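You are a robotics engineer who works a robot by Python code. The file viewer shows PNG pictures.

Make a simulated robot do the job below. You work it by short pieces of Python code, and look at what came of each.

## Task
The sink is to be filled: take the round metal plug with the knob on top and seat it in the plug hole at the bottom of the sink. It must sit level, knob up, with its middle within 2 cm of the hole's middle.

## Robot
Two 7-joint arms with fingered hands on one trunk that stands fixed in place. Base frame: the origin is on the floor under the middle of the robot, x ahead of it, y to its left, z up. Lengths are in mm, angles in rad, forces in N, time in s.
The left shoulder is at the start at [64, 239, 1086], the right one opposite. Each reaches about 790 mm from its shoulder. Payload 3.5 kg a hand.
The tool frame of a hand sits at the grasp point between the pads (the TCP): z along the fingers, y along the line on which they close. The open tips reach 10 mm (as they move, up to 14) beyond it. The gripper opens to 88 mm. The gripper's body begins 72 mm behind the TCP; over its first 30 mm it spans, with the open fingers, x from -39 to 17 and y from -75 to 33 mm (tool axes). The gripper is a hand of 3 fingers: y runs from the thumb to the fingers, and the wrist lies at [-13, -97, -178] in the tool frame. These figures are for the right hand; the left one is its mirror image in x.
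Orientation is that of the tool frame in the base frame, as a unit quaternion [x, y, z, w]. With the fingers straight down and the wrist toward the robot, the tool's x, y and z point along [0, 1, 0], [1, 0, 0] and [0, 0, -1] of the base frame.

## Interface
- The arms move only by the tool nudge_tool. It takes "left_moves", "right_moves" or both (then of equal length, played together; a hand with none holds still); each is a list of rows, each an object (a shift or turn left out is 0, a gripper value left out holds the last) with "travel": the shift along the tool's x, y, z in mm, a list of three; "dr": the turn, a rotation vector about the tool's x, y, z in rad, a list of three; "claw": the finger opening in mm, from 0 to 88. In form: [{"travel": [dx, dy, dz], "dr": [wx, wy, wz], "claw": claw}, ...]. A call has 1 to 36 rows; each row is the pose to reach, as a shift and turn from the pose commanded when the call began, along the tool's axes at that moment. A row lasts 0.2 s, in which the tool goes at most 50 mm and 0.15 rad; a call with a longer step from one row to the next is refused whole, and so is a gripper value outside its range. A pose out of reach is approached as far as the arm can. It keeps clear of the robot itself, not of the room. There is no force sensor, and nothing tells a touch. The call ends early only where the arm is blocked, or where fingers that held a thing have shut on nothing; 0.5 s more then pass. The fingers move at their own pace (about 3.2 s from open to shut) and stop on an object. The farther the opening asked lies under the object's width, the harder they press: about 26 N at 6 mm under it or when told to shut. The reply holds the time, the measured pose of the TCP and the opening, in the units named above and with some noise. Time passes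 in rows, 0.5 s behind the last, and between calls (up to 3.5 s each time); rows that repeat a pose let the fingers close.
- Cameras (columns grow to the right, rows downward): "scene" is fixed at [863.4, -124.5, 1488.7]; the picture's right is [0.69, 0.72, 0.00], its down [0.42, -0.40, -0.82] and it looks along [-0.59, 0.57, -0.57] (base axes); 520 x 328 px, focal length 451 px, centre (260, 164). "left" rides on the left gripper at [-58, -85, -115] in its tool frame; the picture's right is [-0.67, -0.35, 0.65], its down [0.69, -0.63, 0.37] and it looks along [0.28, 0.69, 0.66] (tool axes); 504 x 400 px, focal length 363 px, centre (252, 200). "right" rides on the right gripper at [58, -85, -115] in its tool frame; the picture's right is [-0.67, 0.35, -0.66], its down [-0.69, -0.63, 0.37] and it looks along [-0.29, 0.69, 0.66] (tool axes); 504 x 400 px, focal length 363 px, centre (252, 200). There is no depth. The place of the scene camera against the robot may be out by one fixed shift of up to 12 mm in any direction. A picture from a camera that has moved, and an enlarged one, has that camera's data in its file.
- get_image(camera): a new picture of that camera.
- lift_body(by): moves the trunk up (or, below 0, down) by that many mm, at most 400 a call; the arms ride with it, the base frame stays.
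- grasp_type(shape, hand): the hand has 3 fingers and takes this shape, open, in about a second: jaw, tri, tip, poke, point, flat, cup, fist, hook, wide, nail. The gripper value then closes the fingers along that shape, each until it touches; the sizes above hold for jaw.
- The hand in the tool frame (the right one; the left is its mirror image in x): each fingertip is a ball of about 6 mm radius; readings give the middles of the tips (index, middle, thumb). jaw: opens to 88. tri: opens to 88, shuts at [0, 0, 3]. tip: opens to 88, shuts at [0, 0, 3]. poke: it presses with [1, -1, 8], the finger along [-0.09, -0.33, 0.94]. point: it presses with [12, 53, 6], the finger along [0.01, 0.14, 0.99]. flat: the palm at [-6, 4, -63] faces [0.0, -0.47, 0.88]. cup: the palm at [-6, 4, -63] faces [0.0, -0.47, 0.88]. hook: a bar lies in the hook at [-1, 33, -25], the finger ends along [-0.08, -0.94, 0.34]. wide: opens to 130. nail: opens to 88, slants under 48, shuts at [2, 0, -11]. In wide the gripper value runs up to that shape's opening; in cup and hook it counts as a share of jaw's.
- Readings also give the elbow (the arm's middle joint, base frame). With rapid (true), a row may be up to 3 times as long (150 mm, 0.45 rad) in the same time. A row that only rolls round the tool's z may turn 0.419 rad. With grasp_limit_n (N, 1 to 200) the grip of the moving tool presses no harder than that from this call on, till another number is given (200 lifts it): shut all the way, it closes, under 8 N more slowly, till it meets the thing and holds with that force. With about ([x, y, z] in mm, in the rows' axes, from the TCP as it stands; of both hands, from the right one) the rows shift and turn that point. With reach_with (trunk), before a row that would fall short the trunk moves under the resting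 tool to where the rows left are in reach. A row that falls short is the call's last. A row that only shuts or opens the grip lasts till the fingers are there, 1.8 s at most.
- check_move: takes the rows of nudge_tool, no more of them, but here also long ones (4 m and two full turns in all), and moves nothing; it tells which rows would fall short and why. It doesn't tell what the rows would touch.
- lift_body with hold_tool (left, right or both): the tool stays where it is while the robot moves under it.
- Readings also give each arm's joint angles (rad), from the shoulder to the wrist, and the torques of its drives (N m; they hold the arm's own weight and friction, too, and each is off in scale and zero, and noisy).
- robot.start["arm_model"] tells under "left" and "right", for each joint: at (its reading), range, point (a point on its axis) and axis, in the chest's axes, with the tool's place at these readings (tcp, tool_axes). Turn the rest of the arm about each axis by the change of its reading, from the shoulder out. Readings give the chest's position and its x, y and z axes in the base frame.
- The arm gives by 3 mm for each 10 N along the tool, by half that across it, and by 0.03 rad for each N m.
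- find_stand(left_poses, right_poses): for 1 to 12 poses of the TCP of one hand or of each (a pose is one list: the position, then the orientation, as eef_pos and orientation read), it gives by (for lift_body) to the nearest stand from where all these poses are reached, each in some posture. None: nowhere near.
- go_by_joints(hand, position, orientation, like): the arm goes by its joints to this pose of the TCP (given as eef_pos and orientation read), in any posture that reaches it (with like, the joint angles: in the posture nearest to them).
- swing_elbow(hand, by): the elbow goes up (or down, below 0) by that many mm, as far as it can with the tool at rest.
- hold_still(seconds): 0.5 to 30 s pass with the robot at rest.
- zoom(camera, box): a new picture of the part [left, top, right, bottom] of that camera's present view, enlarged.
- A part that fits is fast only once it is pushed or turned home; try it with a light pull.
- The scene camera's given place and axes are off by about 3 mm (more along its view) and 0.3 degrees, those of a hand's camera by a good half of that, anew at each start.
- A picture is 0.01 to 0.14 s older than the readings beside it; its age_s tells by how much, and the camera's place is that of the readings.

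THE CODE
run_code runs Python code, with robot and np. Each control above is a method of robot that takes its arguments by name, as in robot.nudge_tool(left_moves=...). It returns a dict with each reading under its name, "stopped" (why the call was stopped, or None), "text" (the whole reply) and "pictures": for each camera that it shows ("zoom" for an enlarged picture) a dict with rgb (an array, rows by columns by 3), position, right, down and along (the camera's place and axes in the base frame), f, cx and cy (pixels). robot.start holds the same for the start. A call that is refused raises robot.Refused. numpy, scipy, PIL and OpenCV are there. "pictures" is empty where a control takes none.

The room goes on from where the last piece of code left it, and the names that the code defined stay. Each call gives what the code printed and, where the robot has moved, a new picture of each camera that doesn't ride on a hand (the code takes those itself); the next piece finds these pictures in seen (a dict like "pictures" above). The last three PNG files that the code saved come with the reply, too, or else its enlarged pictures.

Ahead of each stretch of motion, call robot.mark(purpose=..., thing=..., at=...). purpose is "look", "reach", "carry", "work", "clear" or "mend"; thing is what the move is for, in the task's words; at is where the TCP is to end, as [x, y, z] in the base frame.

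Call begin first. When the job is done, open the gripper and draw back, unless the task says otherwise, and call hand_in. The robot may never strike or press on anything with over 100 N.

Request:
begin()

```text
The code runs in /workdir/runs/start0.
time: 0.0
left_eef_pos: [311.9, 405.6, 1170.1]
left_orientation: [0.707, 0.707, 0.0, 0.001]
left_gripper_width: 87.5
left_shape: jaw
left_fingertips: [[-5.4, 49.2, 2.1], [8.6, 50.4, 2.8], [0.1, -50.3, 1.6]]
left_joint angles: [-0.581, 1.634, 1.74, 2.061, 2.649, -2.206, 1.316]
left_joint torques: [0.73, 5.86, 3.24, -2.23, -0.33, 0.09, 0.1]
left_elbow: [47.8, 534.0, 1144.4]
right_eef_pos: [462.9, 69.0, 1192.6]
right_orientation: [0.706, 0.708, -0.001, 0.0]
right_gripper_width: 87.5
right_shape: jaw
right_fingertips: [[4.6, 48.5, 2.3], [-9.4, 49.6, 3.4], [0.0, -49.8, 0.2]]
right_joint angles: [2.653, 0.635, -1.592, 1.492, -1.847, 1.744, -2.288]
right_joint torques: [10.06, 6.05, 3.86, -3.77, -0.28, -0.25, -0.07]
right_elbow: [284.6, -223.2, 1347.5]
trunk travel left (down, up): [-169.0, 286.0]
chest position: [37.2, 1.6, 1088.3]
chest axes: [[0.9763, 0.0, -0.2164], [-0.0004, 1.0, -0.0018], [0.2164, 0.0018, 0.9763]]
at 0 s; pictures: scene
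```

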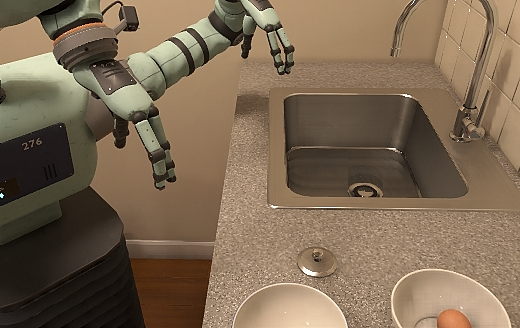

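```python
from PIL import Image
print(robot.start.keys())
print(robot.start['arm_model'])
sc=robot.start['pictures']['scene']
print({k:v for k,v in sc.items() if k!='rgb'})
def save(p,name,s=1):
    im=Image.fromarray(np.asarray(p['rgb']).astype('uint8'))
    if s!=1: im=im.resize((int(im.width*s),int(im.height*s)),Image.LANCZOS)
    im.save(name)
z1=robot.zoom(camera='scene',box=[277,232,357,292])['pictures']['zoom']
z2=robot.zoom(camera='scene',box=[325,160,405,220])['pictures']['zoom']
for z in (z1,z2): print({k:(v if k!='rgb' else v.shape) for k,v in z.items()})
save(z1,'z1.png');save(z2,'z2.png');save(sc,'sc.png',2.5)
```

```text
dict_keys(['stopped', 'text', 'time', 'left_eef_pos', 'left_orientation', 'left_gripper_width', 'left_shape', 'left_fingertips', 'left_joint angles', 'left_joint torques', 'left_elbow', 'right_eef_pos', 'right_orientation', 'right_gripper_width', 'right_shape', 'right_fingertips', 'right_joint angles', 'right_joint torques', 'right_elbow', 'trunk travel left (down, up)', 'chest position', 'chest axes', 'pictures', 'arm_model'])
{'left': {'at': [-0.58102, 1.6338, 1.74062, 2.06141, 2.64889, -2.2054, 1.31668], 'range': [[-1.15192, 2.96706], [-0.40143, 2.56563], [-2.56563, 2.56563], [0.03491, 2.51327], [-2.86234, 2.86234], [-2.86234, 2.86234], [-3.00197, 3.00197]], 'point': [[37.0, 171.1, 1.1], [26.0, 237.5, 4.3], [14.3, 326.6, 13.4], [-1.9, 533.2, 61.4], [36.4, 511.6, 146.6], [113.8, 413.7, 295.6], [155.7, 413.8, 260.0]], 'axis': [[0.0011, -0.9548, -0.2972], [0.8372, 0.1634, -0.522], [0.1295, -0.9864, -0.1012], [0.9149, 0.1582, -0.3713], [-0.3982, 0.5039, -0.7665], [-0.9242, -0.2165, -0.3148], [-0.7615, -0.0018, 0.6481]], 'slides': [False, False, False, False, False, False, False], 'tcp': [247.2, 401.4, 143.2], 'tool_axes': [[0.0002, 1.0, 0.0031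], [0.9759, -0.0009, 0.2181], [0.2181, 0.0029, -0.9759]]}, 'right': {'at': [2.6529, 0.63495, -1.59261, 1.49313, -1.84726, 1.74358, -2.28882], 'range': [[-1.15192, 2.96706], [-0.40143, 2.56563], [-2.56563, 2.56563], [0.03491, 2.51327], [-2.86234, 2.86234], [-2.86234, 2.86234], [-3.00197, 3.00197]], 'point': [[37.1, -175.0, 0.4], [46.4, -231.3, 36.2], [86.3, -237.6, 117.0], [184.3, -223.6, 305.4], [215.5, -138.5, 336.6], [255.7, 51.3, 348.3], [297.5, 51.5, 312.6]], 'axis': [[-0.0004, -0.9559, 0.2938], [0.8841, -0.1376, -0.4465], [0.4412, -0.0689, 0.8948], [-0.8806, 0.1591, 0.4464], [0.2068, 0.9765, 0.06], [-0.0436, 0.5718, -0.8193], [0.7608, 0.0029, -0.649]], 'slides': [False, False, False, False, False, False, False], 'tcp': [388.8, 64.6, 195.8], 'tool_axes': [[-0.0015, 1.0, 0.0026], [0.9762, 0.0009, 0.217], [0.217, 0.0029, -0.9762]]}}
{'position': array([ 863.4, -124.5, 1488.7]), 'right': array([0.6906, 0.7232, 0.    ]), 'down': array([ 0.4158, -0.397 , -0.8182]), 'along': array([-0.5918,  0.5651, -0.5749]), 'f': 450.6, 'cx': 260.0, 'cy': 164.0, 'age_s': 0.069}
{'position': array([ 863.4, -124.5, 1488.7]), 'right': array([0.6906, 0.7232, 0.    ]), 'down': array([ 0.4158, -0.397 , -0.8182]), 'along': array([-0.5918,  0.5651, -0.5749]), 'f': 2463.2, 'cx': -51.6, 'cy': -371.7, 'age_s': 0.069, 'rgb': (328, 520, 3)}
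{'position': array([ 863.4, -124.5, 1488.7]), 'right': array([0.6906, 0.7232, 0.    ]), 'down': array([ 0.4158, -0.397 , -0.8182]), 'along': array([-0.5918,  0.5651, -0.5749]), 'f': 2463.2, 'cx': -314.0, 'cy': 21.9, 'age_s': 0.069, 'rgb': (328, 520, 3)}
at 0 s; pictures: z1.png, z2.png, sc.png
```

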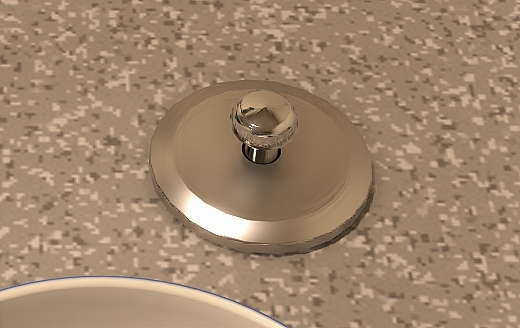

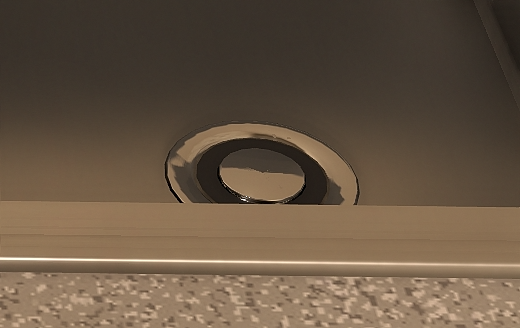

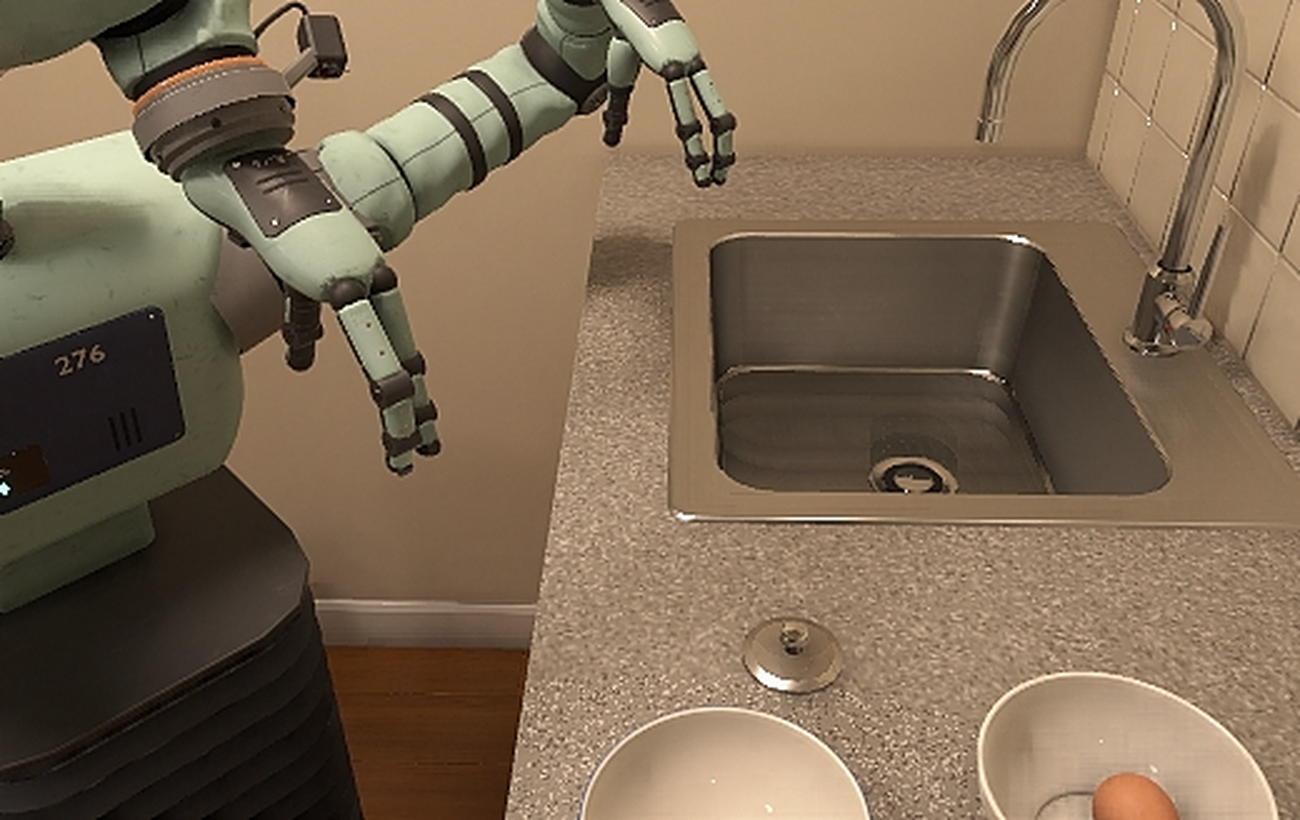

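```python
L0=robot.get_image(camera='left')['pictures']['left']
R0=robot.get_image(camera='right')['pictures']['right']
for z in (L0,R0): print({k:(v if k!='rgb' else v.shape) for k,v in z.items()})
save(L0,'L0.png',2);save(R0,'R0.png',2)
```

```text
{'position': array([ 227. ,  346.5, 1284.7]), 'right': array([-0.3503, -0.6696, -0.6549]), 'down': array([-0.6287,  0.6863, -0.3656]), 'along': array([ 0.6943,  0.2837, -0.6614]), 'f': 362.8, 'cx': 252.0, 'cy': 200.0, 'age_s': 0.038, 'rgb': (400, 504, 3)}
{'position': array([ 377.2,  125.9, 1306.2]), 'right': array([ 0.3518, -0.6685,  0.6552]), 'down': array([-0.6291, -0.6872, -0.3634]), 'along': array([ 0.6933, -0.2843, -0.6623]), 'f': 362.8, 'cx': 252.0, 'cy': 200.0, 'age_s': 0.049, 'rgb': (400, 504, 3)}
at 0 s; pictures: L0.png, R0.png
```

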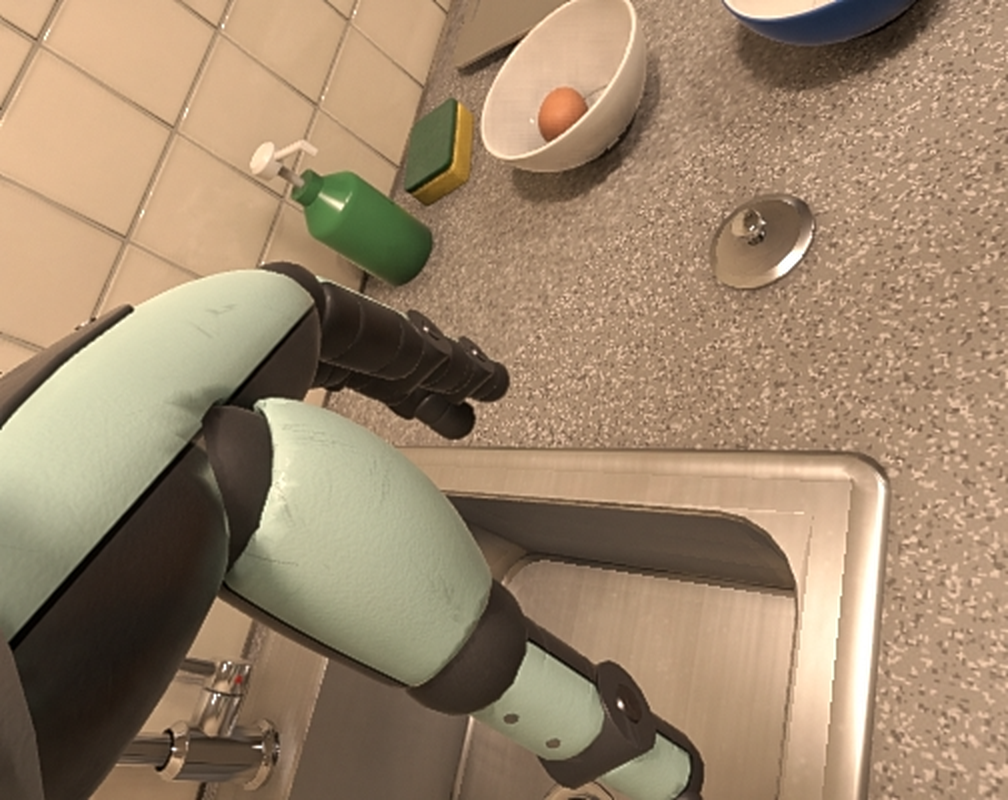

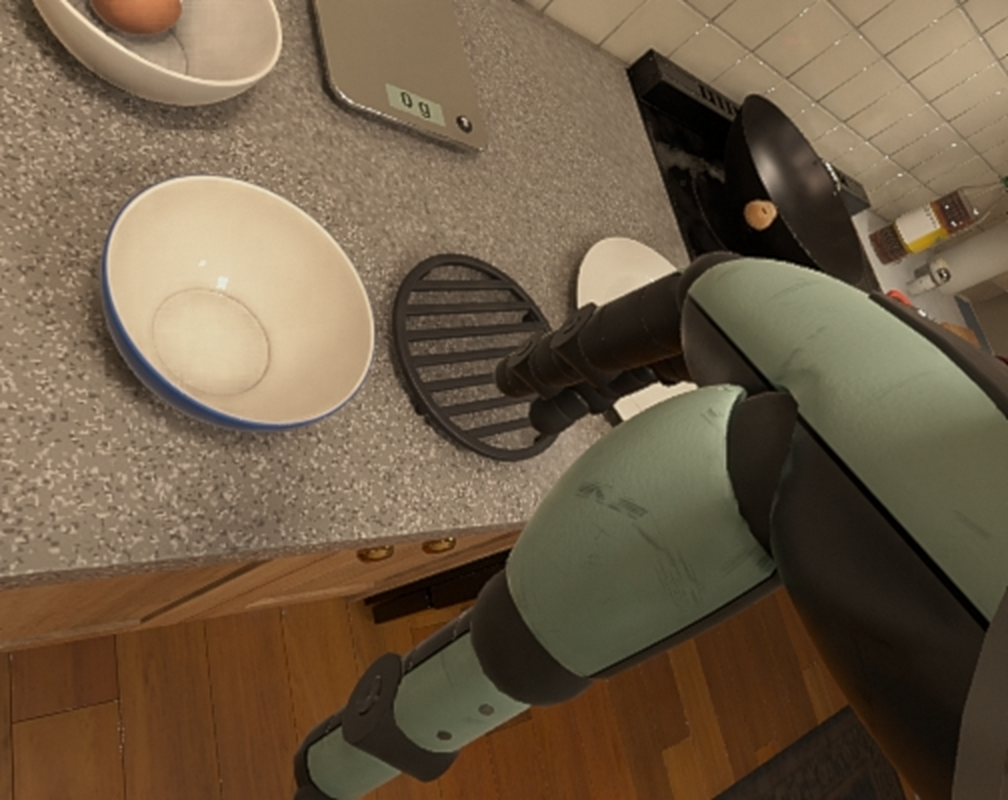

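```python
zl1=robot.zoom(camera='left',box=[340,85,424,155])['pictures']['zoom']
zl2=robot.zoom(camera='left',box=[230,310,344,400])['pictures']['zoom']
zl3=robot.zoom(camera='left',box=[340,210,454,300])['pictures']['zoom']
save(zl1,'zl1.png',2);save(zl2,'zl2.png',2);save(z1,'z1.png',2)
def ray(p,u,v):
    d=p['along']+p['right']*(u-p['cx'])/p['f']+p['down']*(v-p['cy'])/p['f']
    return np.array(p['position'],float),d/np.linalg.norm(d)
def tri(*rs):
    A=np.zeros((3,3));b=np.zeros(3)
    for o,d in rs:
        M=np.eye(3)-np.outer(d,d);A+=M;b+=M@o
    x=np.linalg.solve(A,b)
    return x,[float(np.linalg.norm(np.cross(x-o,d))) for o,d in rs]
def onz(p,u,v,z):
    o,d=ray(p,u,v);return o+d*(z-o[2])/d[2]
def proj(p,X):
    d=np.asarray(X,float)-p['position']
    return np.stack([p['cx']+p['f']*(d@p['right'])/(d@p['along']),p['cy']+p['f']*(d@p['down'])/(d@p['along'])],-1)
print(tri(ray(z1,264,117),ray(L0,374,112)))
print('egg',tri(ray(sc,454,326),ray(L0,281,57),ray(R0,68,-5)))
print('corner',tri(ray(sc,269,208),ray(L0,438,230)))
```

```text
(array([548.33156323, 302.65922722, 938.96354038]), [4.287420822756854, 4.287420822756577])
egg (array([771.80438897, 326.20822744, 948.61302642]), [4.464723057815194, 4.684128170360428, 0.5009728473670249])
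corner (array([393.55032888, 346.54294739, 916.75037395]), [1.3033612315143328, 1.3033612315144543])
at 0 s; pictures: zl1.png, zl2.png, z1.png
```

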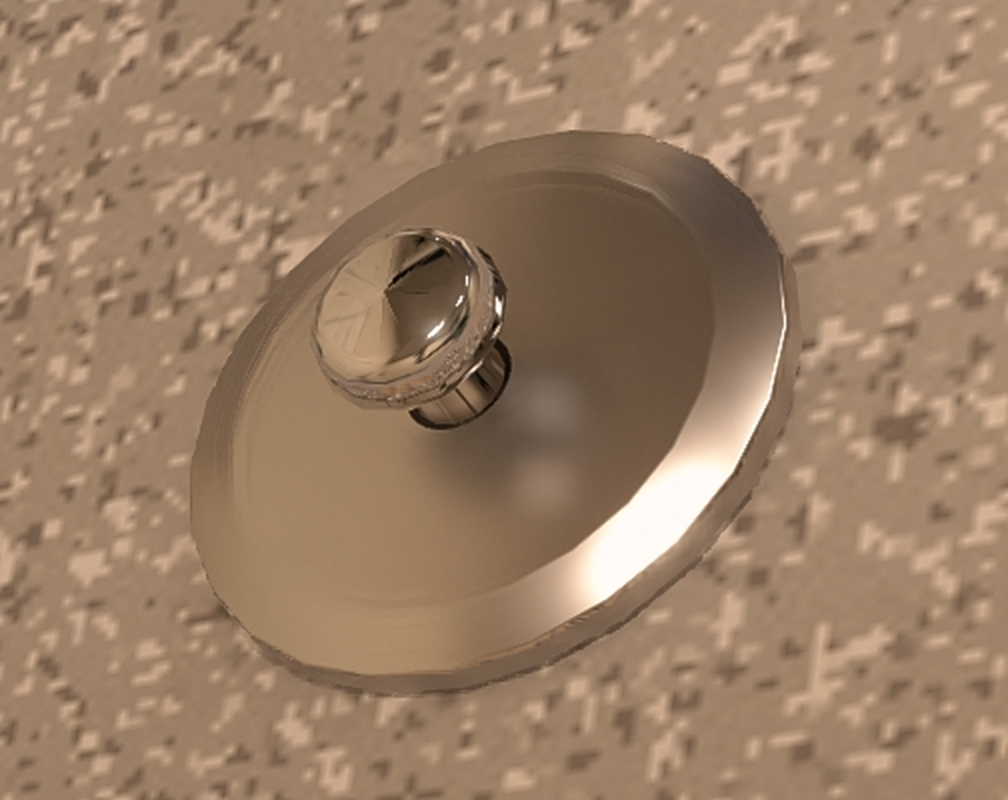

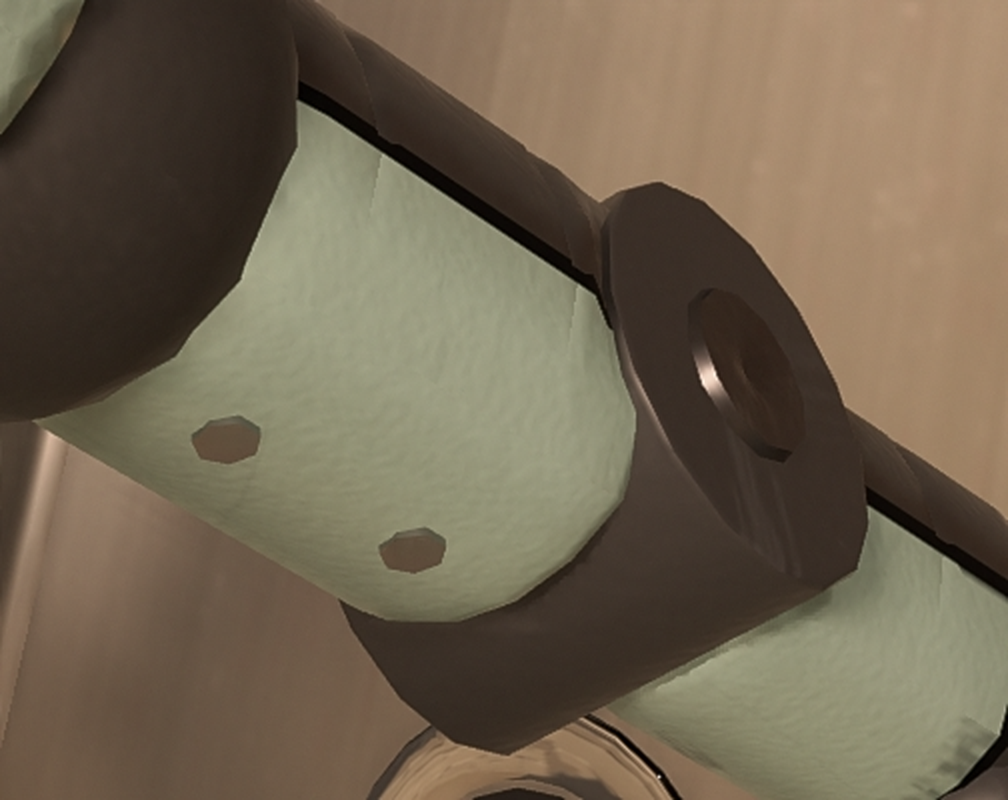

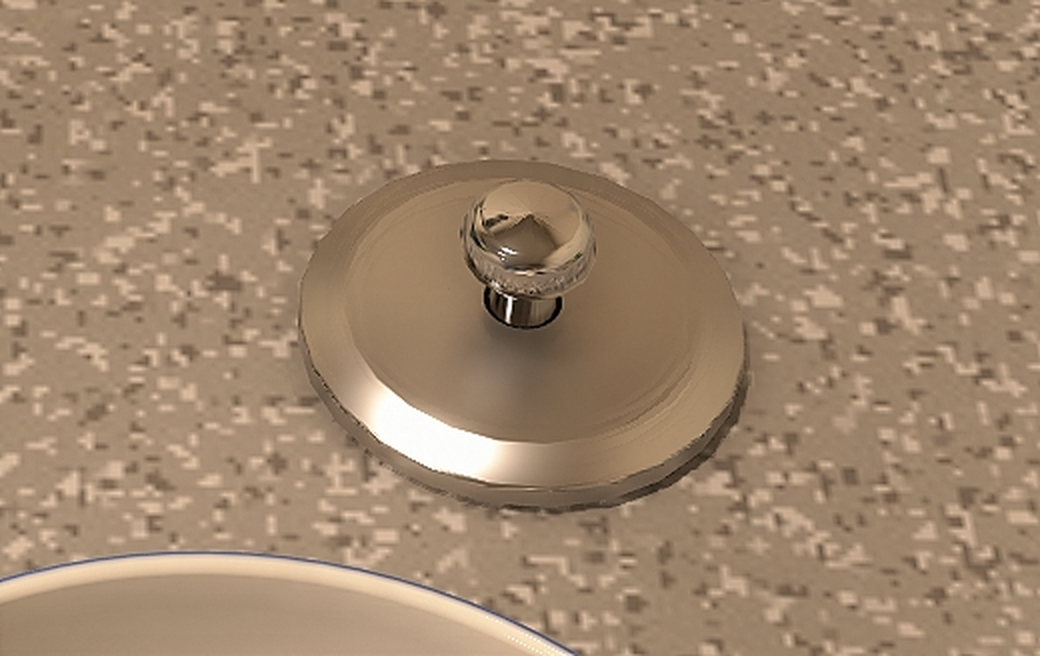

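```python
from scipy.spatial.transform import Rotation as Rot
from PIL import ImageDraw
np.set_printoptions(precision=2,suppress=True)
st=robot.start
def tips(s,h):
    R=Rot.from_quat(s[h+'_orientation']).as_matrix()
    return np.array(s[h+'_eef_pos'])+np.array(s[h+'_fingertips'])@R.T
def overlay(p,name,pts=(),s=2,curves=(),r=None):
    im=Image.fromarray(np.asarray(p['rgb']).astype('uint8'));im=im.resize((int(im.width*s),int(im.height*s)),Image.LANCZOS)
    d=ImageDraw.Draw(im)
    for X in pts:
        u,v=proj(p,X)*s
        d.line([u-4,v,u+4,v],fill='red');d.line([u,v-4,u,v+4],fill='red')
        if r:
            rr=r*p['f']*s/((np.array(X)-p['position'])@p['along']);d.ellipse([u-rr,v-rr,u+rr,v+rr],outline='cyan')
    for c in curves:
        uv=proj(p,c)*s
        d.line([tuple(x) for x in uv],fill='lime')
    im.save(name)
zr=robot.zoom(camera='scene',box=[100,125,200,200])['pictures']['zoom']
zl=robot.zoom(camera='scene',box=[225,25,312,80])['pictures']['zoom']
overlay(zr,'a.png',tips(st,'right'),r=6);overlay(zl,'b.png',tips(st,'left'),r=6)
overlay(L0,'c.png',tips(st,'left'),r=6)
print(tri(ray(z1,265,107.5),ray(zl1,193.5,145)))
```

```text
(array([548.55, 303.02, 943.15]), [3.8455658700533126, 3.845565870053456])
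at 0 s; pictures: a.png, b.png, c.png
```

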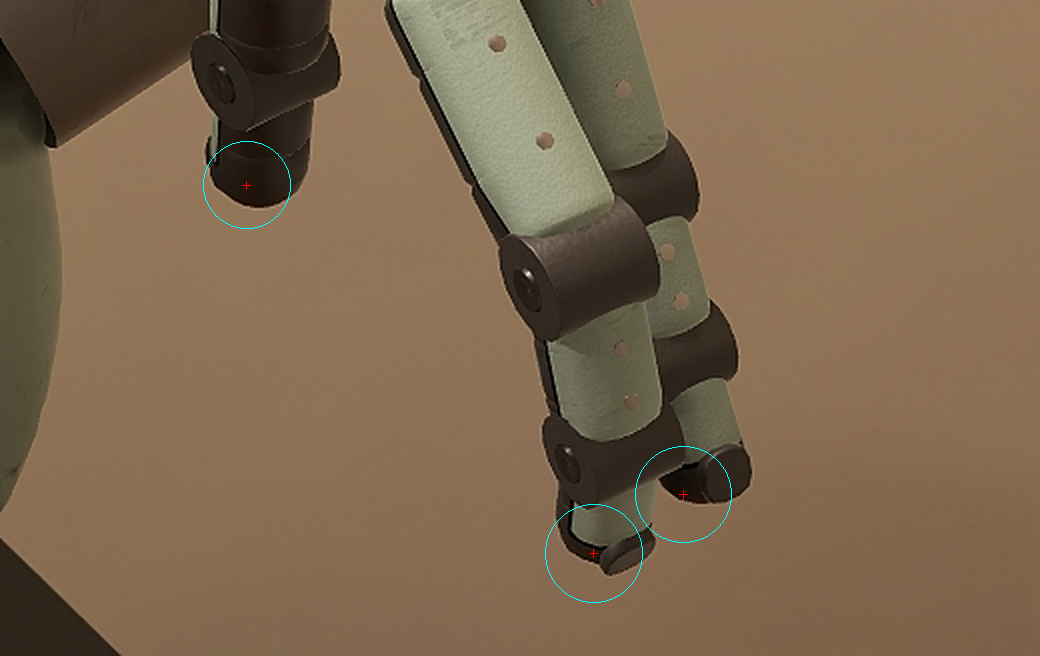

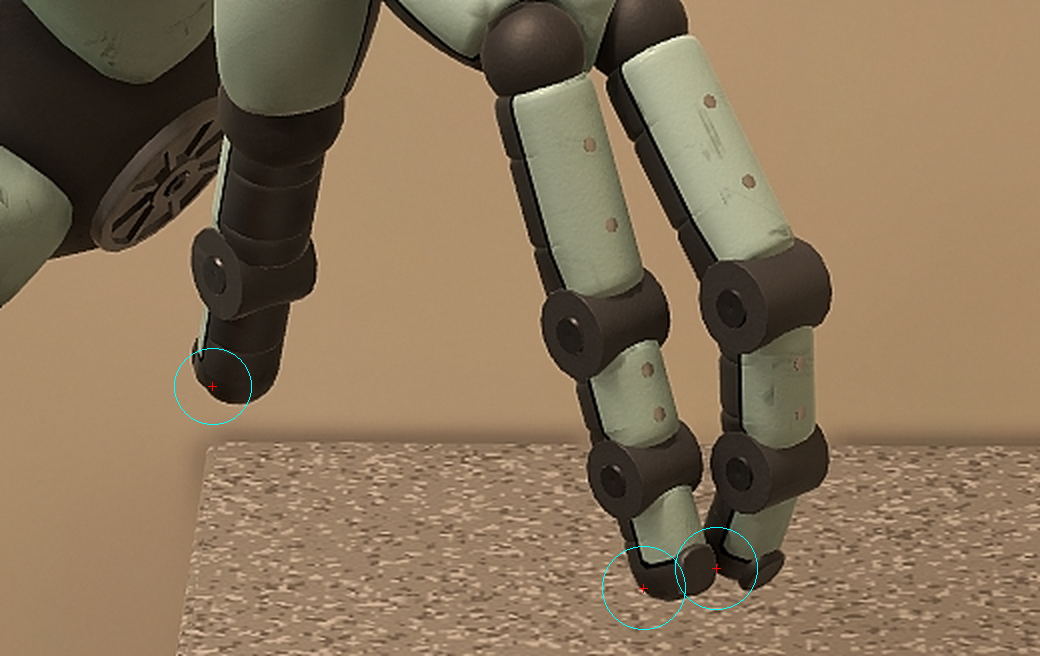

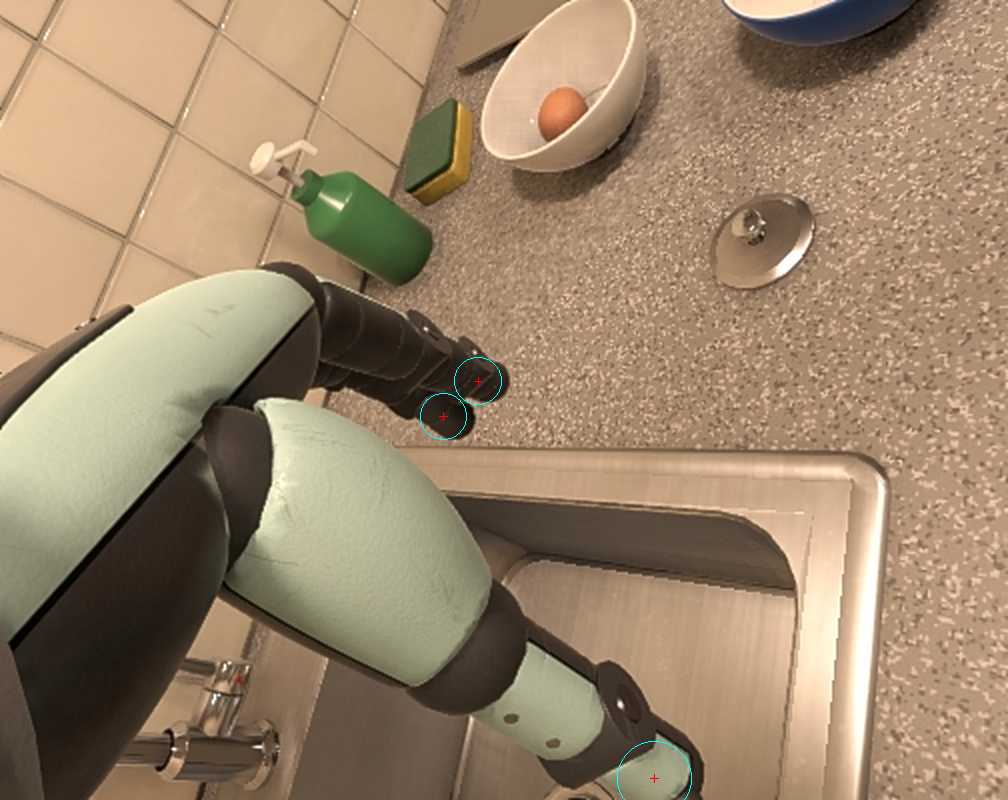

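```python
def cor(p):
    q=dict(p);q['position']=p['position']-3.5*p['right']+4*p['down'];return q
scc,z1c,z2c=cor(sc),cor(z1),cor(z2)
apex,e=tri(ray(z1c,265,107.5),ray(zl1,193.5,145));print('apex',apex,e)
print('stem base',tri(ray(z1c,523/2,298/2),ray(zl1,459/2,384/2)))
from scipy.optimize import least_squares
def fitcircle(obs,x0):
    def res(x):
        out=[]
        for p,pts in obs:
            for u,v in pts:
                X=onz(p,u,v,x[2]);out.append(np.hypot(*(X[:2]-x[:2]))-x[3])
        return out
    r=least_squares(res,x0);return r.x,np.std(r.fun)
a=np.array([(299,310),(320,240),(400,178),(500,160),(600,176),(700,240),(746,335),(715,420),(640,473),(540,491),(440,473),(340,400)])/2
b=np.array([(191,490),(215,380),(290,262),(400,180),(580,131),(700,160),(770,240),(787,320),(760,440),(690,545),(600,615),(480,665),(380,675),(260,640),(205,570)])/2
print(fitcircle([(z1c,a),(zl1,b)],[548,303,920,35]))
for z in (915,920,925):
    for p,pts in ((z1c,a),(zl1,b)):
        P=np.array([onz(p,u,v,z) for u,v in pts]);r=least_squares(lambda x:np.hypot(*(P[:,:2]-x[:2]).T)-x[2],[548,303,35]);print(z,r.x,np.std(r.fun))
print('sink outer')
for uv in [(268,209),(270,88),(446,89),(520,211)]: print(uv,onz(scc,*uv,915))
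print('sink inner')
for uv in [(288,196),(284,94),(414,94),(475,197)]: print(uv,onz(scc,*uv,915))
print('counter edge',onz(scc,203,326,912),onz(scc,242,62,912))
print('tap base',tri(ray(scc,462,136),ray(L0,131,377)))
print('bottom corner', tri(ray(scc,404,150),ray(L0,258,281)))
zs=robot.zoom(camera='scene',box=[255,70,520,225])['pictures']['zoom'];save(zs,'zs.png',2)
zt=robot.zoom(camera='scene',box=[340,0,520,150])['pictures']['zoom'];save(zt,'zt.png',2)
save(z2,'z2.png',2)
```

```text
apex [548.93 300.88 940.64] [1.445096656078889, 1.4450966560790177]
stem base (array([548.79, 301.4 , 922.19]), [1.5131920914915127, 1.5131920914915356])
(array([548.62, 301.26, 918.01,  33.78]), np.float64(1.1712780209541525))
915 [547.9  305.09  33.98] 0.22368117620852268
915 [550.58 299.73  34.03] 0.5334965330496216
920 [550.66 301.29  33.68] 0.22172053008040574
920 [546.2  300.37  33.57] 0.5262812702277421
925 [553.41 297.49  33.38] 0.21975988395228477
925 [541.83 301.    33.11] 0.5190660074058586
sink outer
(268, 209) [395.25 339.02 915.  ]
(270, 88) [ 18.42 717.57 915.  ]
(446, 89) [ 373.84 1080.2   915.  ]
(520, 211) [733.1  684.36 915.  ]
sink inner
(288, 196) [394.63 395.71 915.  ]
(284, 94) [ 73.35 718.87 915.  ]
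(414, 94) [327.15 984.66 915.  ]
(475, 197) [654.33 663.1  915.  ]
counter edge [513.16  89.71 912.  ] [-187.29  792.66  912.  ]
tap base (array([529.98, 853.58, 916.56]), [4.9939224906814275, 4.9939224906810695])
bottom corner (array([499.36, 572.  , 962.39]), [43.09947018999317, 43.09947018999335])
at 0 s; pictures: zs.png, zt.png, z2.png
```

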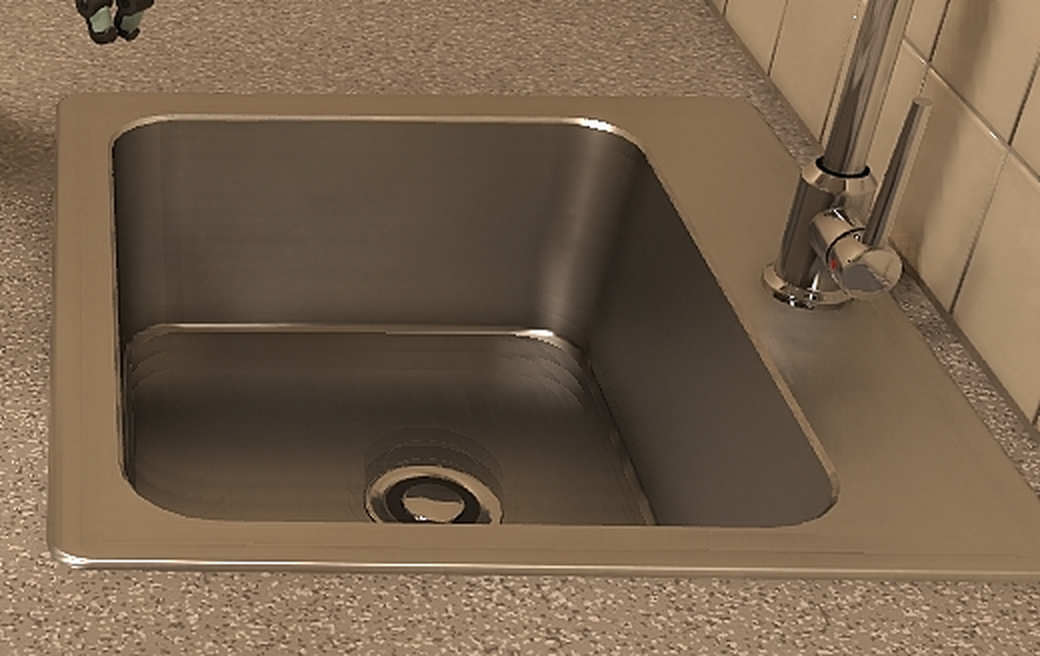

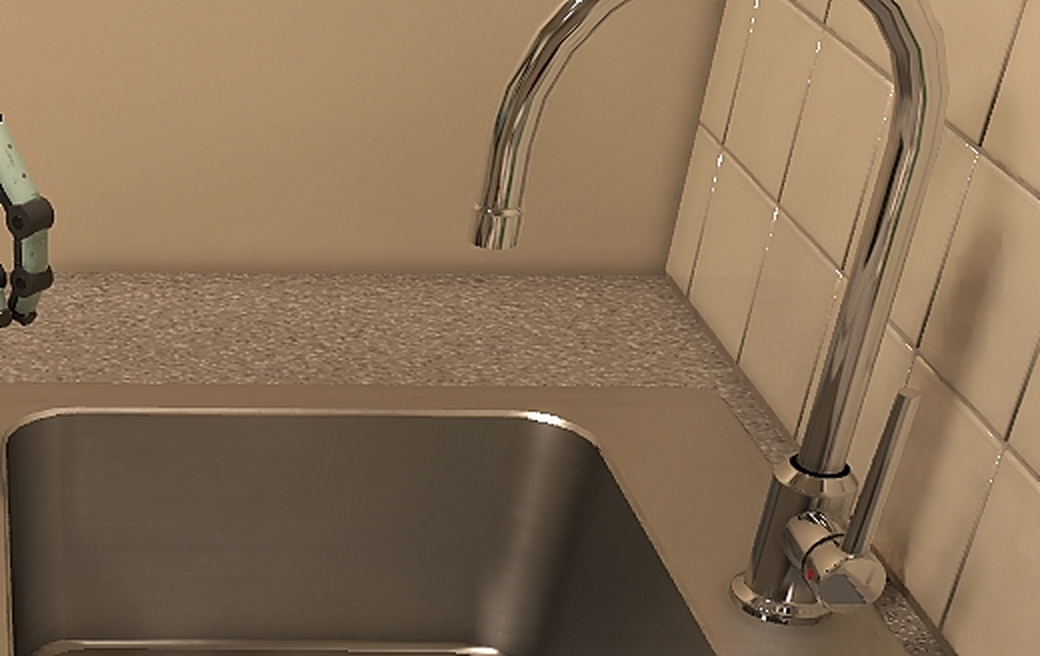

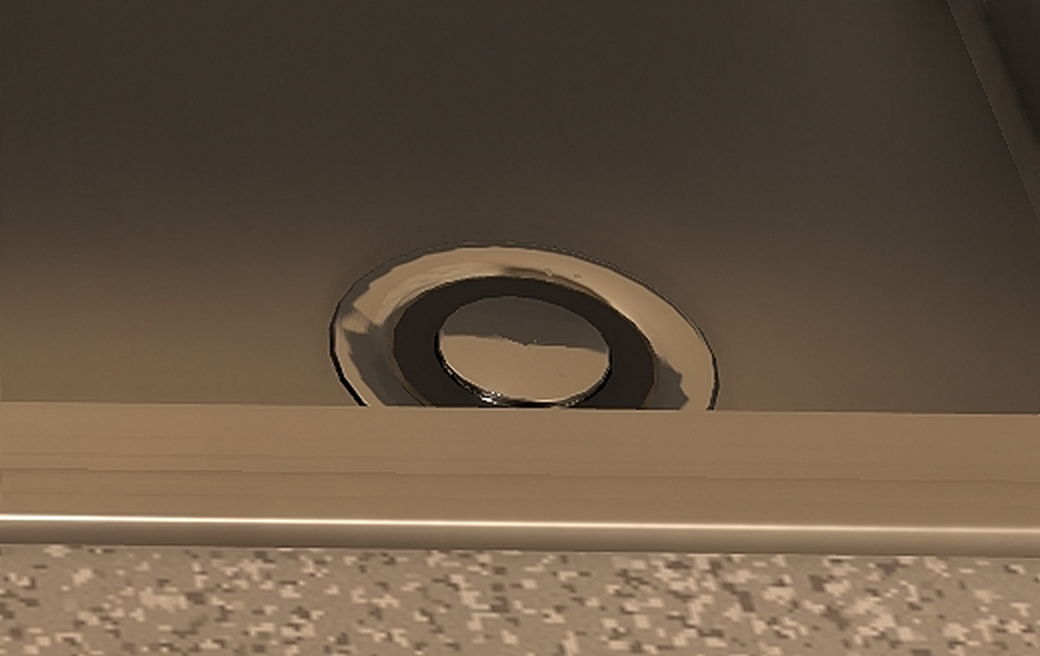

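```python
U=np.array([1,1,0])/2**.5;V=np.array([-1,1,0])/2**.5
def onv(p,u,v,val):
    o,d=ray(p,u,v);return o+d*(val-o@V)/(d@V)
for val in (225,231,237):
    D=onv(z2c,525/2,350/2,val);print(val,D,D@U)
ring=np.array([(330,345),(345,295),(400,258),(490,242),(580,254),(660,292),(705,340),(719,380),(345,385)])/2
ringL=np.array([(372,798),(400,755),(432,728),(590,716),(630,742),(662,778)])/2
print(fitcircle([(z2c,ring),(zl2,ringL)],[380,700,750,42]))
ztc=cor(zt)
S=onv(ztc,494/2,245/2,231);print('spout',S,S@U)
for uv in [(520,90),(590,0),(900,0),(920,130)]:
    S=onv(ztc,uv[0]/2,uv[1]/2,231);print(S,S@U)
# knob size
for z in (932,935,938):
    k=np.array([(312,325),(330,275),(370,240),(420,227),(470,245),(500,280),(507,305),(490,350),(450,388),(390,408),(340,395),(318,360)])/2
    P=np.array([onz(zl1,u,v,z) for u,v in k]);print(z,P[:,:2].max(0),P[:,:2].min(0))
print('stem',np.linalg.norm(onz(z1c,484/2,300/2,922)-onz(z1c,563/2,303/2,922)))
print('knob',np.linalg.norm(onz(z1c,460/2,235/2,935)-onz(z1c,599/2,243/2,935)))
```

```text
225 [387.38 705.58 749.88] 772.8423178860853
231 [384.3  710.99 745.12] 774.486978748613
237 [381.22 716.39 740.35] 776.1316396111406
(array([383.86, 710.36, 742.04,  46.35]), np.float64(1.3970198456903904))
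spout [ 393.8   720.48 1118.69] 787.9177887524297
[ 393.16  719.84 1194.73] 787.0060206619991
[ 410.42  737.1  1235.97] 811.4204013074781
[ 509.45  836.14 1236.84] 951.4748446060124
[ 528.22  854.9  1177.24] 978.0104940579287
932 [563.4  309.89] [539.28 289.94]
935 [560.53 310.21] [536.63 290.42]
938 [557.67 310.52] [533.97 290.9 ]
stem 12.023502971292771
knob 20.933763876243745
at 0 s; pictures: none, as the robot has not moved
```

```python
R0m=np.array([[0,1,0],[1,0,0],[0,0,-1.]]).T
def Ry(deg): return Rot.from_euler('z',deg,degrees=True).as_matrix()@R0m
cmd={'p':np.array(st['left_eef_pos'],float),'R':Rot.from_quat(st['left_orientation']).as_matrix()}
def rows(poses,base=None):
    b=base or cmd;out=[]
    for p,R,c in poses:
        r={'travel':(b['R'].T@(np.array(p,float)-b['p'])).tolist(),'dr':Rot.from_matrix(b['R'].T@R).as_rotvec().tolist()}
        if c is not None:r['claw']=float(c)
        out.append(r)
    return out
test=[([549,301,1000],Ry(20),None),([549,301,937],Ry(20),None),([549,301,1000],Ry(20),None),([420,620,1000],Ry(45),None),([384,711,850],Ry(50),None),([384,711,765],Ry(50),None)]
r=robot.check_move(left_moves=rows(test));print(r['text'])
print(robot.find_stand(left_poses=[list(map(float,p))+Rot.from_matrix(R).as_quat().tolist() for p,R,c in test])['text'])
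bw=np.array([(235,318),(255,292),(290,283),(325,293),(345,320)])
bR=np.array([(102,270),(130,200),(200,176),(300,215),(372,320),(340,400),(270,428),(170,390)])/2
print('bowl',fitcircle([(scc,bw),(R0,bR)],[640,150,985,80]))
```

```text
every row is in reach
left fingertips at the last pose, as now bent (base frame): [[418.0, 745.0, 766.0], [408.0, 755.0, 765.0], [351.0, 672.0, 767.0]]
by: -100.0
bowl (array([634.17, 143.5 , 979.94,  73.42]), np.float64(1.0634267698475364))
at 0 s; pictures: scene
```

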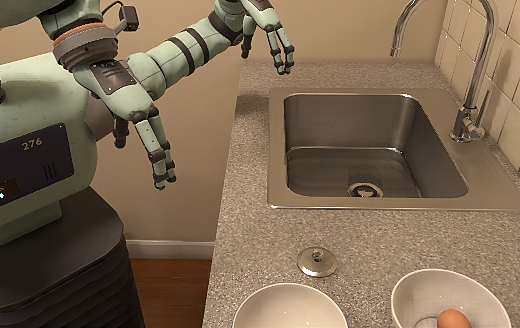

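```python
M=st['arm_model']['left']
def fk(q,s=st):
    C=np.array(s['chest axes']).T;c=np.array(s['chest position'])
    Rm=np.eye(3);t=np.zeros(3);pts=[]
    for i in range(7):
        p=np.array(M['point'][i]);a=np.array(M['axis'][i]);pts.append(Rm@p+t)
        Ri=Rot.from_rotvec(a/np.linalg.norm(a)*(q[i]-M['at'][i])).as_matrix()
        t=t+Rm@(p-Ri@p);Rm=Rm@Ri
    return C@(Rm@np.array(M['tcp'])+t)+c,C@Rm@np.array(M['tool_axes']).T,np.array(pts)@C.T+c
lo,hi=np.array(M['range']).T
def ik(p,R,q0,s=st,w=0.5):
    def res(q):
        P,Rr,_=fk(q,s);return np.r_[P-p,300*Rot.from_matrix(Rr.T@R).as_rotvec(),w*(q-q0)]
    r=least_squares(res,np.clip(q0,lo+1e-3,hi-1e-3),bounds=(lo,hi));return r.x,np.linalg.norm(r.fun[:6])
q=np.array(M['at']);print(fk(q))
for yaw1,yaw2 in ((20,50),(10,45),(20,65)):
    q=np.array(M['at']);pp=cmd['p'];py=0
    for p,y in [([549,301,1000],yaw1),([549,301,937],yaw1),([420,620,1000],yaw2-5),([384,711,850],yaw2),([384,711,765],yaw2)]:
        for a in np.linspace(0,1,8)[1:]:
            q,e=ik(pp+(np.array(p)-pp)*a,Ry(py+(y-py)*a),q)
        pp=np.array(p,float);py=y;P=fk(q)[2]
        print(p,y,q,round(e,2),'elbow',P[3],'u',round(P[3]@U),'wrist',P[5],round(P[5]@U))
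    print()
```

```text
(array([ 309.37,  403.26, 1173.89]), array([[ 0.,  1.,  0.],
       [ 1., -0.,  0.],
       [ 0.,  0., -1.]]), array([[  73.49,  172.7 , 1081.06],
       [  63.42,  239.11, 1086.44],
       [  53.93,  328.22, 1097.7 ],
       [  48.42,  534.91, 1147.7 ],
       [ 104.26,  513.46, 1222.63],
       [ 212.11,  415.83, 1351.52],
       [ 245.31,  415.87, 1307.7 ]]))
[549, 301, 1000] 20 [-0.93  2.36  1.24  1.82  1.74 -1.34  1.68] 0.0 elbow [ 228.36  452.86 1221.03] u 482 wrist [ 453.53  279.82 1177.79] 519
[549, 301, 937] 20 [-1.04  2.39  1.19  1.86  1.55 -1.2   1.77] 0.0 elbow [ 241.31  451.16 1204.91] u 490 wrist [ 453.53  279.82 1114.79] 519
[420, 620, 1000] 45 [-0.98  1.69  1.22  1.66  1.71 -1.37  1.27] 0.0 elbow [  57.04  531.91 1161.9 ] u 416 wrist [ 342.43  560.44 1177.79] 638
[384, 711, 850] 50 [-1.1   1.82  0.69  1.41  1.56 -0.63  1.12] 0.0 elbow [  84.96  530.65 1161.75] u 435 wrist [ 311.93  644.9  1027.79] 677
[384, 711, 765] 50 [-1.15  2.26  0.07  1.34 -0.05 -0.06  3.  ] 8.92 elbow [ 195.14  495.7  1170.46] u 488 wrist [309.15 639.29 949.34] 671

[549, 301, 1000] 10 [-0.92  2.32  1.22  1.82  1.74 -1.2   1.43] 0.0 elbow [ 219.2   460.83 1219.15] u 481 wrist [ 451.3   296.71 1177.79] 529
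[549, 301, 937] 10 [-1.04  2.35  1.17  1.86  1.53 -1.05  1.53] 0.0 elbow [ 231.93  459.16 1204.25] u 489 wrist [ 451.3   296.71 1114.79] 529
[420, 620, 1000] 40 [-0.98  1.68  1.22  1.65  1.73 -1.32  1.14] 0.0 elbow [  53.   532.3 1160. ] u 414 wrist [ 337.54  567.42 1177.79] 640
[384, 711, 850] 45 [-1.06  1.8   0.66  1.39  1.64 -0.58  0.93] 0.0 elbow [  81.    531.56 1159.39] u 433 wrist [ 306.45  651.43 1027.79] 677
[384, 711, 765] 45 [-1.15  2.29 -0.    1.33  1.87  0.14  0.97] 9.87 elbow [ 201.66  492.04 1170.8 ] u 491 wrist [303.09 645.17 949.93] 671

[549, 301, 1000] 20 [-0.93  2.36  1.24  1.82  1.74 -1.34  1.68] 0.0 elbow [ 228.36  452.86 1221.03] u 482 wrist [ 453.53  279.82 1177.79] 519
[549, 301, 937] 20 [-1.04  2.39  1.19  1.86  1.55 -1.2   1.77] 0.0 elbow [ 241.31  451.16 1204.91] u 490 wrist [ 453.53  279.82 1114.79] 519
[420, 620, 1000] 60 [-0.98  1.75  1.21  1.67  1.69 -1.55  1.64] 0.0 elbow [  73.66  530.15 1167.67] u 427 wrist [ 360.48  542.4  1177.79] 638
[384, 711, 850] 65 [-1.15  1.87  0.74  1.42  1.48 -0.81  1.55] 0.0 elbow [ 101.02  527.56 1166.42] u 444 wrist [ 331.47  628.51 1027.79] 679
[384, 711, 765] 65 [-1.15  2.37  0.    1.34  1.1  -0.15  2.25] 7.07 elbow [ 222.38  478.97 1171.69] u 496 wrist [328.51 624.64 948.01] 674
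at 0 s; pictures: none, as the robot has not moved
```

```python
rng=np.random.default_rng(0)
def scan(p,R,s=st,n=80):
    out=[]
    for i in range(n):
        q0=rng.uniform(lo,hi);q,e=ik(np.array(p,float),R,q0,s,w=0.05)
        if e<0.5:out.append((fk(q,s)[2][3],q))
    out.sort(key=lambda t:t[0][2]);return out
for E,q in scan([384,711,765],Ry(50))[::2]: print(E,round(E@U),q)
for z in (755,745,735):
    t=test[:-1]+[([384,711,z],Ry(50),None)]
    print(z,robot.check_move(left_moves=rows(t))['text'])
```

```text
[179.26 407.95 849.22] 415 [ 0.48  0.55  1.13  1.4   0.6  -1.63  0.32]
[156.46 421.47 851.12] 409 [0.4  0.6  1.03 1.4  2.86 1.61 2.59]
[131.7  437.91 858.09] 403 [ 0.3   0.66  0.92  1.4   0.77 -1.57  0.52]
[116.13 449.4  865.69] 400 [ 0.24  0.71  0.85  1.39  0.83 -1.54  0.58]
[279.92 365.09 886.43] 456 [0.89 0.46 1.59 1.41 2.38 1.58 2.03]
[307.25 359.33 912.34] 471 [1.03 0.47 1.75 1.41 2.29 1.51 1.91]
[315.18 358.45 921.97] 476 [1.07 0.48 1.79 1.41 2.26 1.49 1.88]
[327.35 358.1  939.47] 485 [1.15 0.5  1.88 1.41 2.21 1.44 1.82]
[  57.67  535.71 1019.87] 420 [-0.18  1.35  0.17  1.37  1.21 -0.94  1.06]
[  71.41  541.66 1061.15] 434 [-0.21  1.52 -0.02  1.36  1.26 -0.76  1.15]
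[  82.88  542.16 1082.42] 442 [-0.19  1.61 -0.16  1.37  1.29 -0.66  1.2 ]
[ 339.12  414.59 1112.29] 533 [ 1.71  0.94  2.57  1.38 -0.79 -0.8  -1.36]
[ 339.12  414.59 1112.3 ] 533 [1.71 0.94 2.57 1.38 1.94 0.8  1.37]
[ 339.12  414.59 1112.3 ] 533 [1.71 0.94 2.57 1.38 1.94 0.8  1.37]
[ 106.28  539.05 1113.12] 456 [ 0.01  1.75 -0.54  1.38 -2.09  0.5  -2.11]
[ 122.15  535.46 1128.6 ] 465 [ 0.38  1.81 -1.01  1.4   1.27 -0.41  1.36]
[ 124.43  534.9  1130.55] 466 [ 0.46  1.81 -1.1   1.4  -2.07  0.39 -1.97]
[ 128.84  533.75 1134.21] 469 [ 0.63  1.82 -1.29  1.41  1.25 -0.37  1.39]
[ 133.76  532.39 1138.02] 471 [ 0.83  1.83 -1.53  1.41  1.23 -0.34  1.42]
[ 135.41  531.92 1139.24] 472 [ 0.91  1.83 -1.61  1.41  1.22 -0.34  1.43]
[ 143.   529.6 1144.5] 476 [ 1.21  1.82 -1.95  1.4   1.18 -0.3   1.47]
[ 146.16  528.59 1146.53] 477 [ 1.32  1.81 -2.07  1.4   1.16 -0.28  1.49]
[ 153.1   526.31 1150.69] 480 [ 1.51  1.79 -2.3   1.39 -2.15  0.25 -1.72]
[ 156.44  525.17 1152.57] 482 [ 1.58  1.78 -2.39  1.39  1.09 -0.24  1.58]
[ 164.59  522.35 1156.78] 486 [ 1.71  1.76 -2.57  1.38  1.01 -0.2   1.68]
[ 164.64  522.34 1156.79] 486 [ 1.71  1.76 -2.57  1.38 -2.22  0.2  -1.57]
755 every row is in reach
left fingertips at the last pose, as now bent (base frame): [[418.0, 745.0, 756.0], [408.0, 755.0, 755.0], [351.0, 672.0, 757.0]]
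745 every row is in reach
left fingertips at the last pose, as now bent (base frame): [[418.0, 745.0, 746.0], [408.0, 755.0, 745.0], [351.0, 672.0, 747.0]]
735 every row is in reach
left fingertips at the last pose, as now bent (base frame): [[418.0, 745.0, 736.0], [408.0, 755.0, 735.0], [351.0, 672.0, 737.0]]
at 0 s; pictures: scene
```

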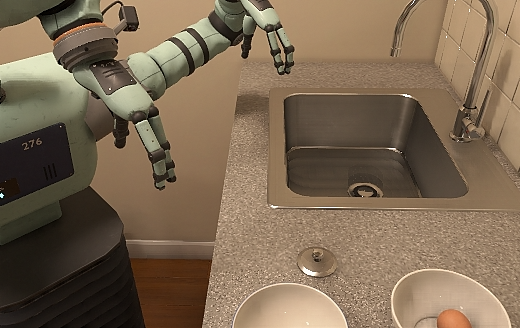

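```python
from scipy.spatial.transform import Slerp
from math import comb
def bez(ctrl,t):
    n=len(ctrl)-1;return sum(comb(n,i)*(1-t)**(n-i)*t**i*np.array(c,float) for i,c in enumerate(ctrl))
def path(ctrl,R1,n,claw=None):
    ctrl=[cmd['p']]+list(ctrl)
    ts=np.linspace(0,1,400);P=np.array([bez(ctrl,t) for t in ts]);L=np.r_[0,np.cumsum(np.linalg.norm(np.diff(P,axis=0),axis=1))]
    sl=Slerp([0,1],Rot.from_matrix([cmd['R'],R1]));out=[]
    for k in range(1,n+1):
        s=.5-.5*np.cos(np.pi*k/n)
        out.append((bez(ctrl,np.interp(s*L[-1],L,ts)),sl(min(s,1)).as_matrix(),claw))
    return out
def show(r):
    print('stopped',r['stopped'],'t',r['time'])
    for k in r:
        if k.startswith('left') or k.startswith('chest') or k.startswith('trunk'):print(' ',k,r[k])
def go(poses,**kw):
    r=robot.nudge_tool(left_moves=rows(poses),**kw)
    cmd['p']=np.array(poses[-1][0],float);cmd['R']=poses[-1][1]
    show(r);print(' err',np.array(r['left_eef_pos'])-cmd['p'],(Rot.from_quat(r['left_orientation'])*Rot.from_matrix(cmd['R']).inv()).as_rotvec()*1000)
    return r
Rg=Ry(15)
pre=np.array([549,300,990.])
ps=path([[500,322,1120],[549,300,1060],pre],Rg,13,46)
print(max(np.linalg.norm(ps[i+1][0]-ps[i][0]) for i in range(12)),robot.check_move(left_moves=rows(ps))['text'])
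robot.mark(purpose='reach',thing='round metal plug',at=pre.tolist())
r1=go(ps)
L1=robot.get_image(camera='left')['pictures']['left']
overlay(L1,'L1.png',[apex,[548.8,301.4,922.2]])
u,v=proj(L1,[549,301,925])
zl4=robot.zoom(camera='left',box=[int(u-88),int(min(v-70,260)),int(u+88),int(min(v+70,400))])['pictures']['zoom'];save(zl4,'zl4.png',2)
```

```text
40.90239637373686 every row is in reach
left fingertips at the last pose, as now bent (base frame): [[597.0, 307.0, 990.0], [594.0, 321.0, 989.0], [500.0, 286.0, 991.0]]
stopped None t 3.2
  left_eef_pos [550.1, 299.8, 988.4]
  left_orientation [0.609, 0.794, -0.001, -0.003]
  left_gripper_width 45.6
  left_shape jaw
  left_fingertips [[-5.5, 29.1, 3.6], [9.5, 29.6, 3.0], [0.1, -29.4, 1.4]]
  left_joint angles [-0.876, 2.347, 1.159, 1.847, 1.721, -1.234, 1.578]
  left_joint torques [8.88, -0.2, 4.83, -2.46, -0.4, 0.06, -0.05]
  left_elbow [224.7, 454.0, 1223.6]
  left joints allow a turn about the tool's z of [1.396, -0.698]
  trunk travel left (down, up) [-169.0, 286.0]
  chest position [38.9, 1.2, 1087.9]
  chest axes [[0.9761, -0.0003, -0.2175], [0.0, 1.0, -0.0014], [0.2175, 0.0013, 0.9761]]
 err [ 1.1 -0.2 -1.6] [2.06 5.97 0.41]
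at 3 s; pictures: scene, L1.png, zl4.png
```

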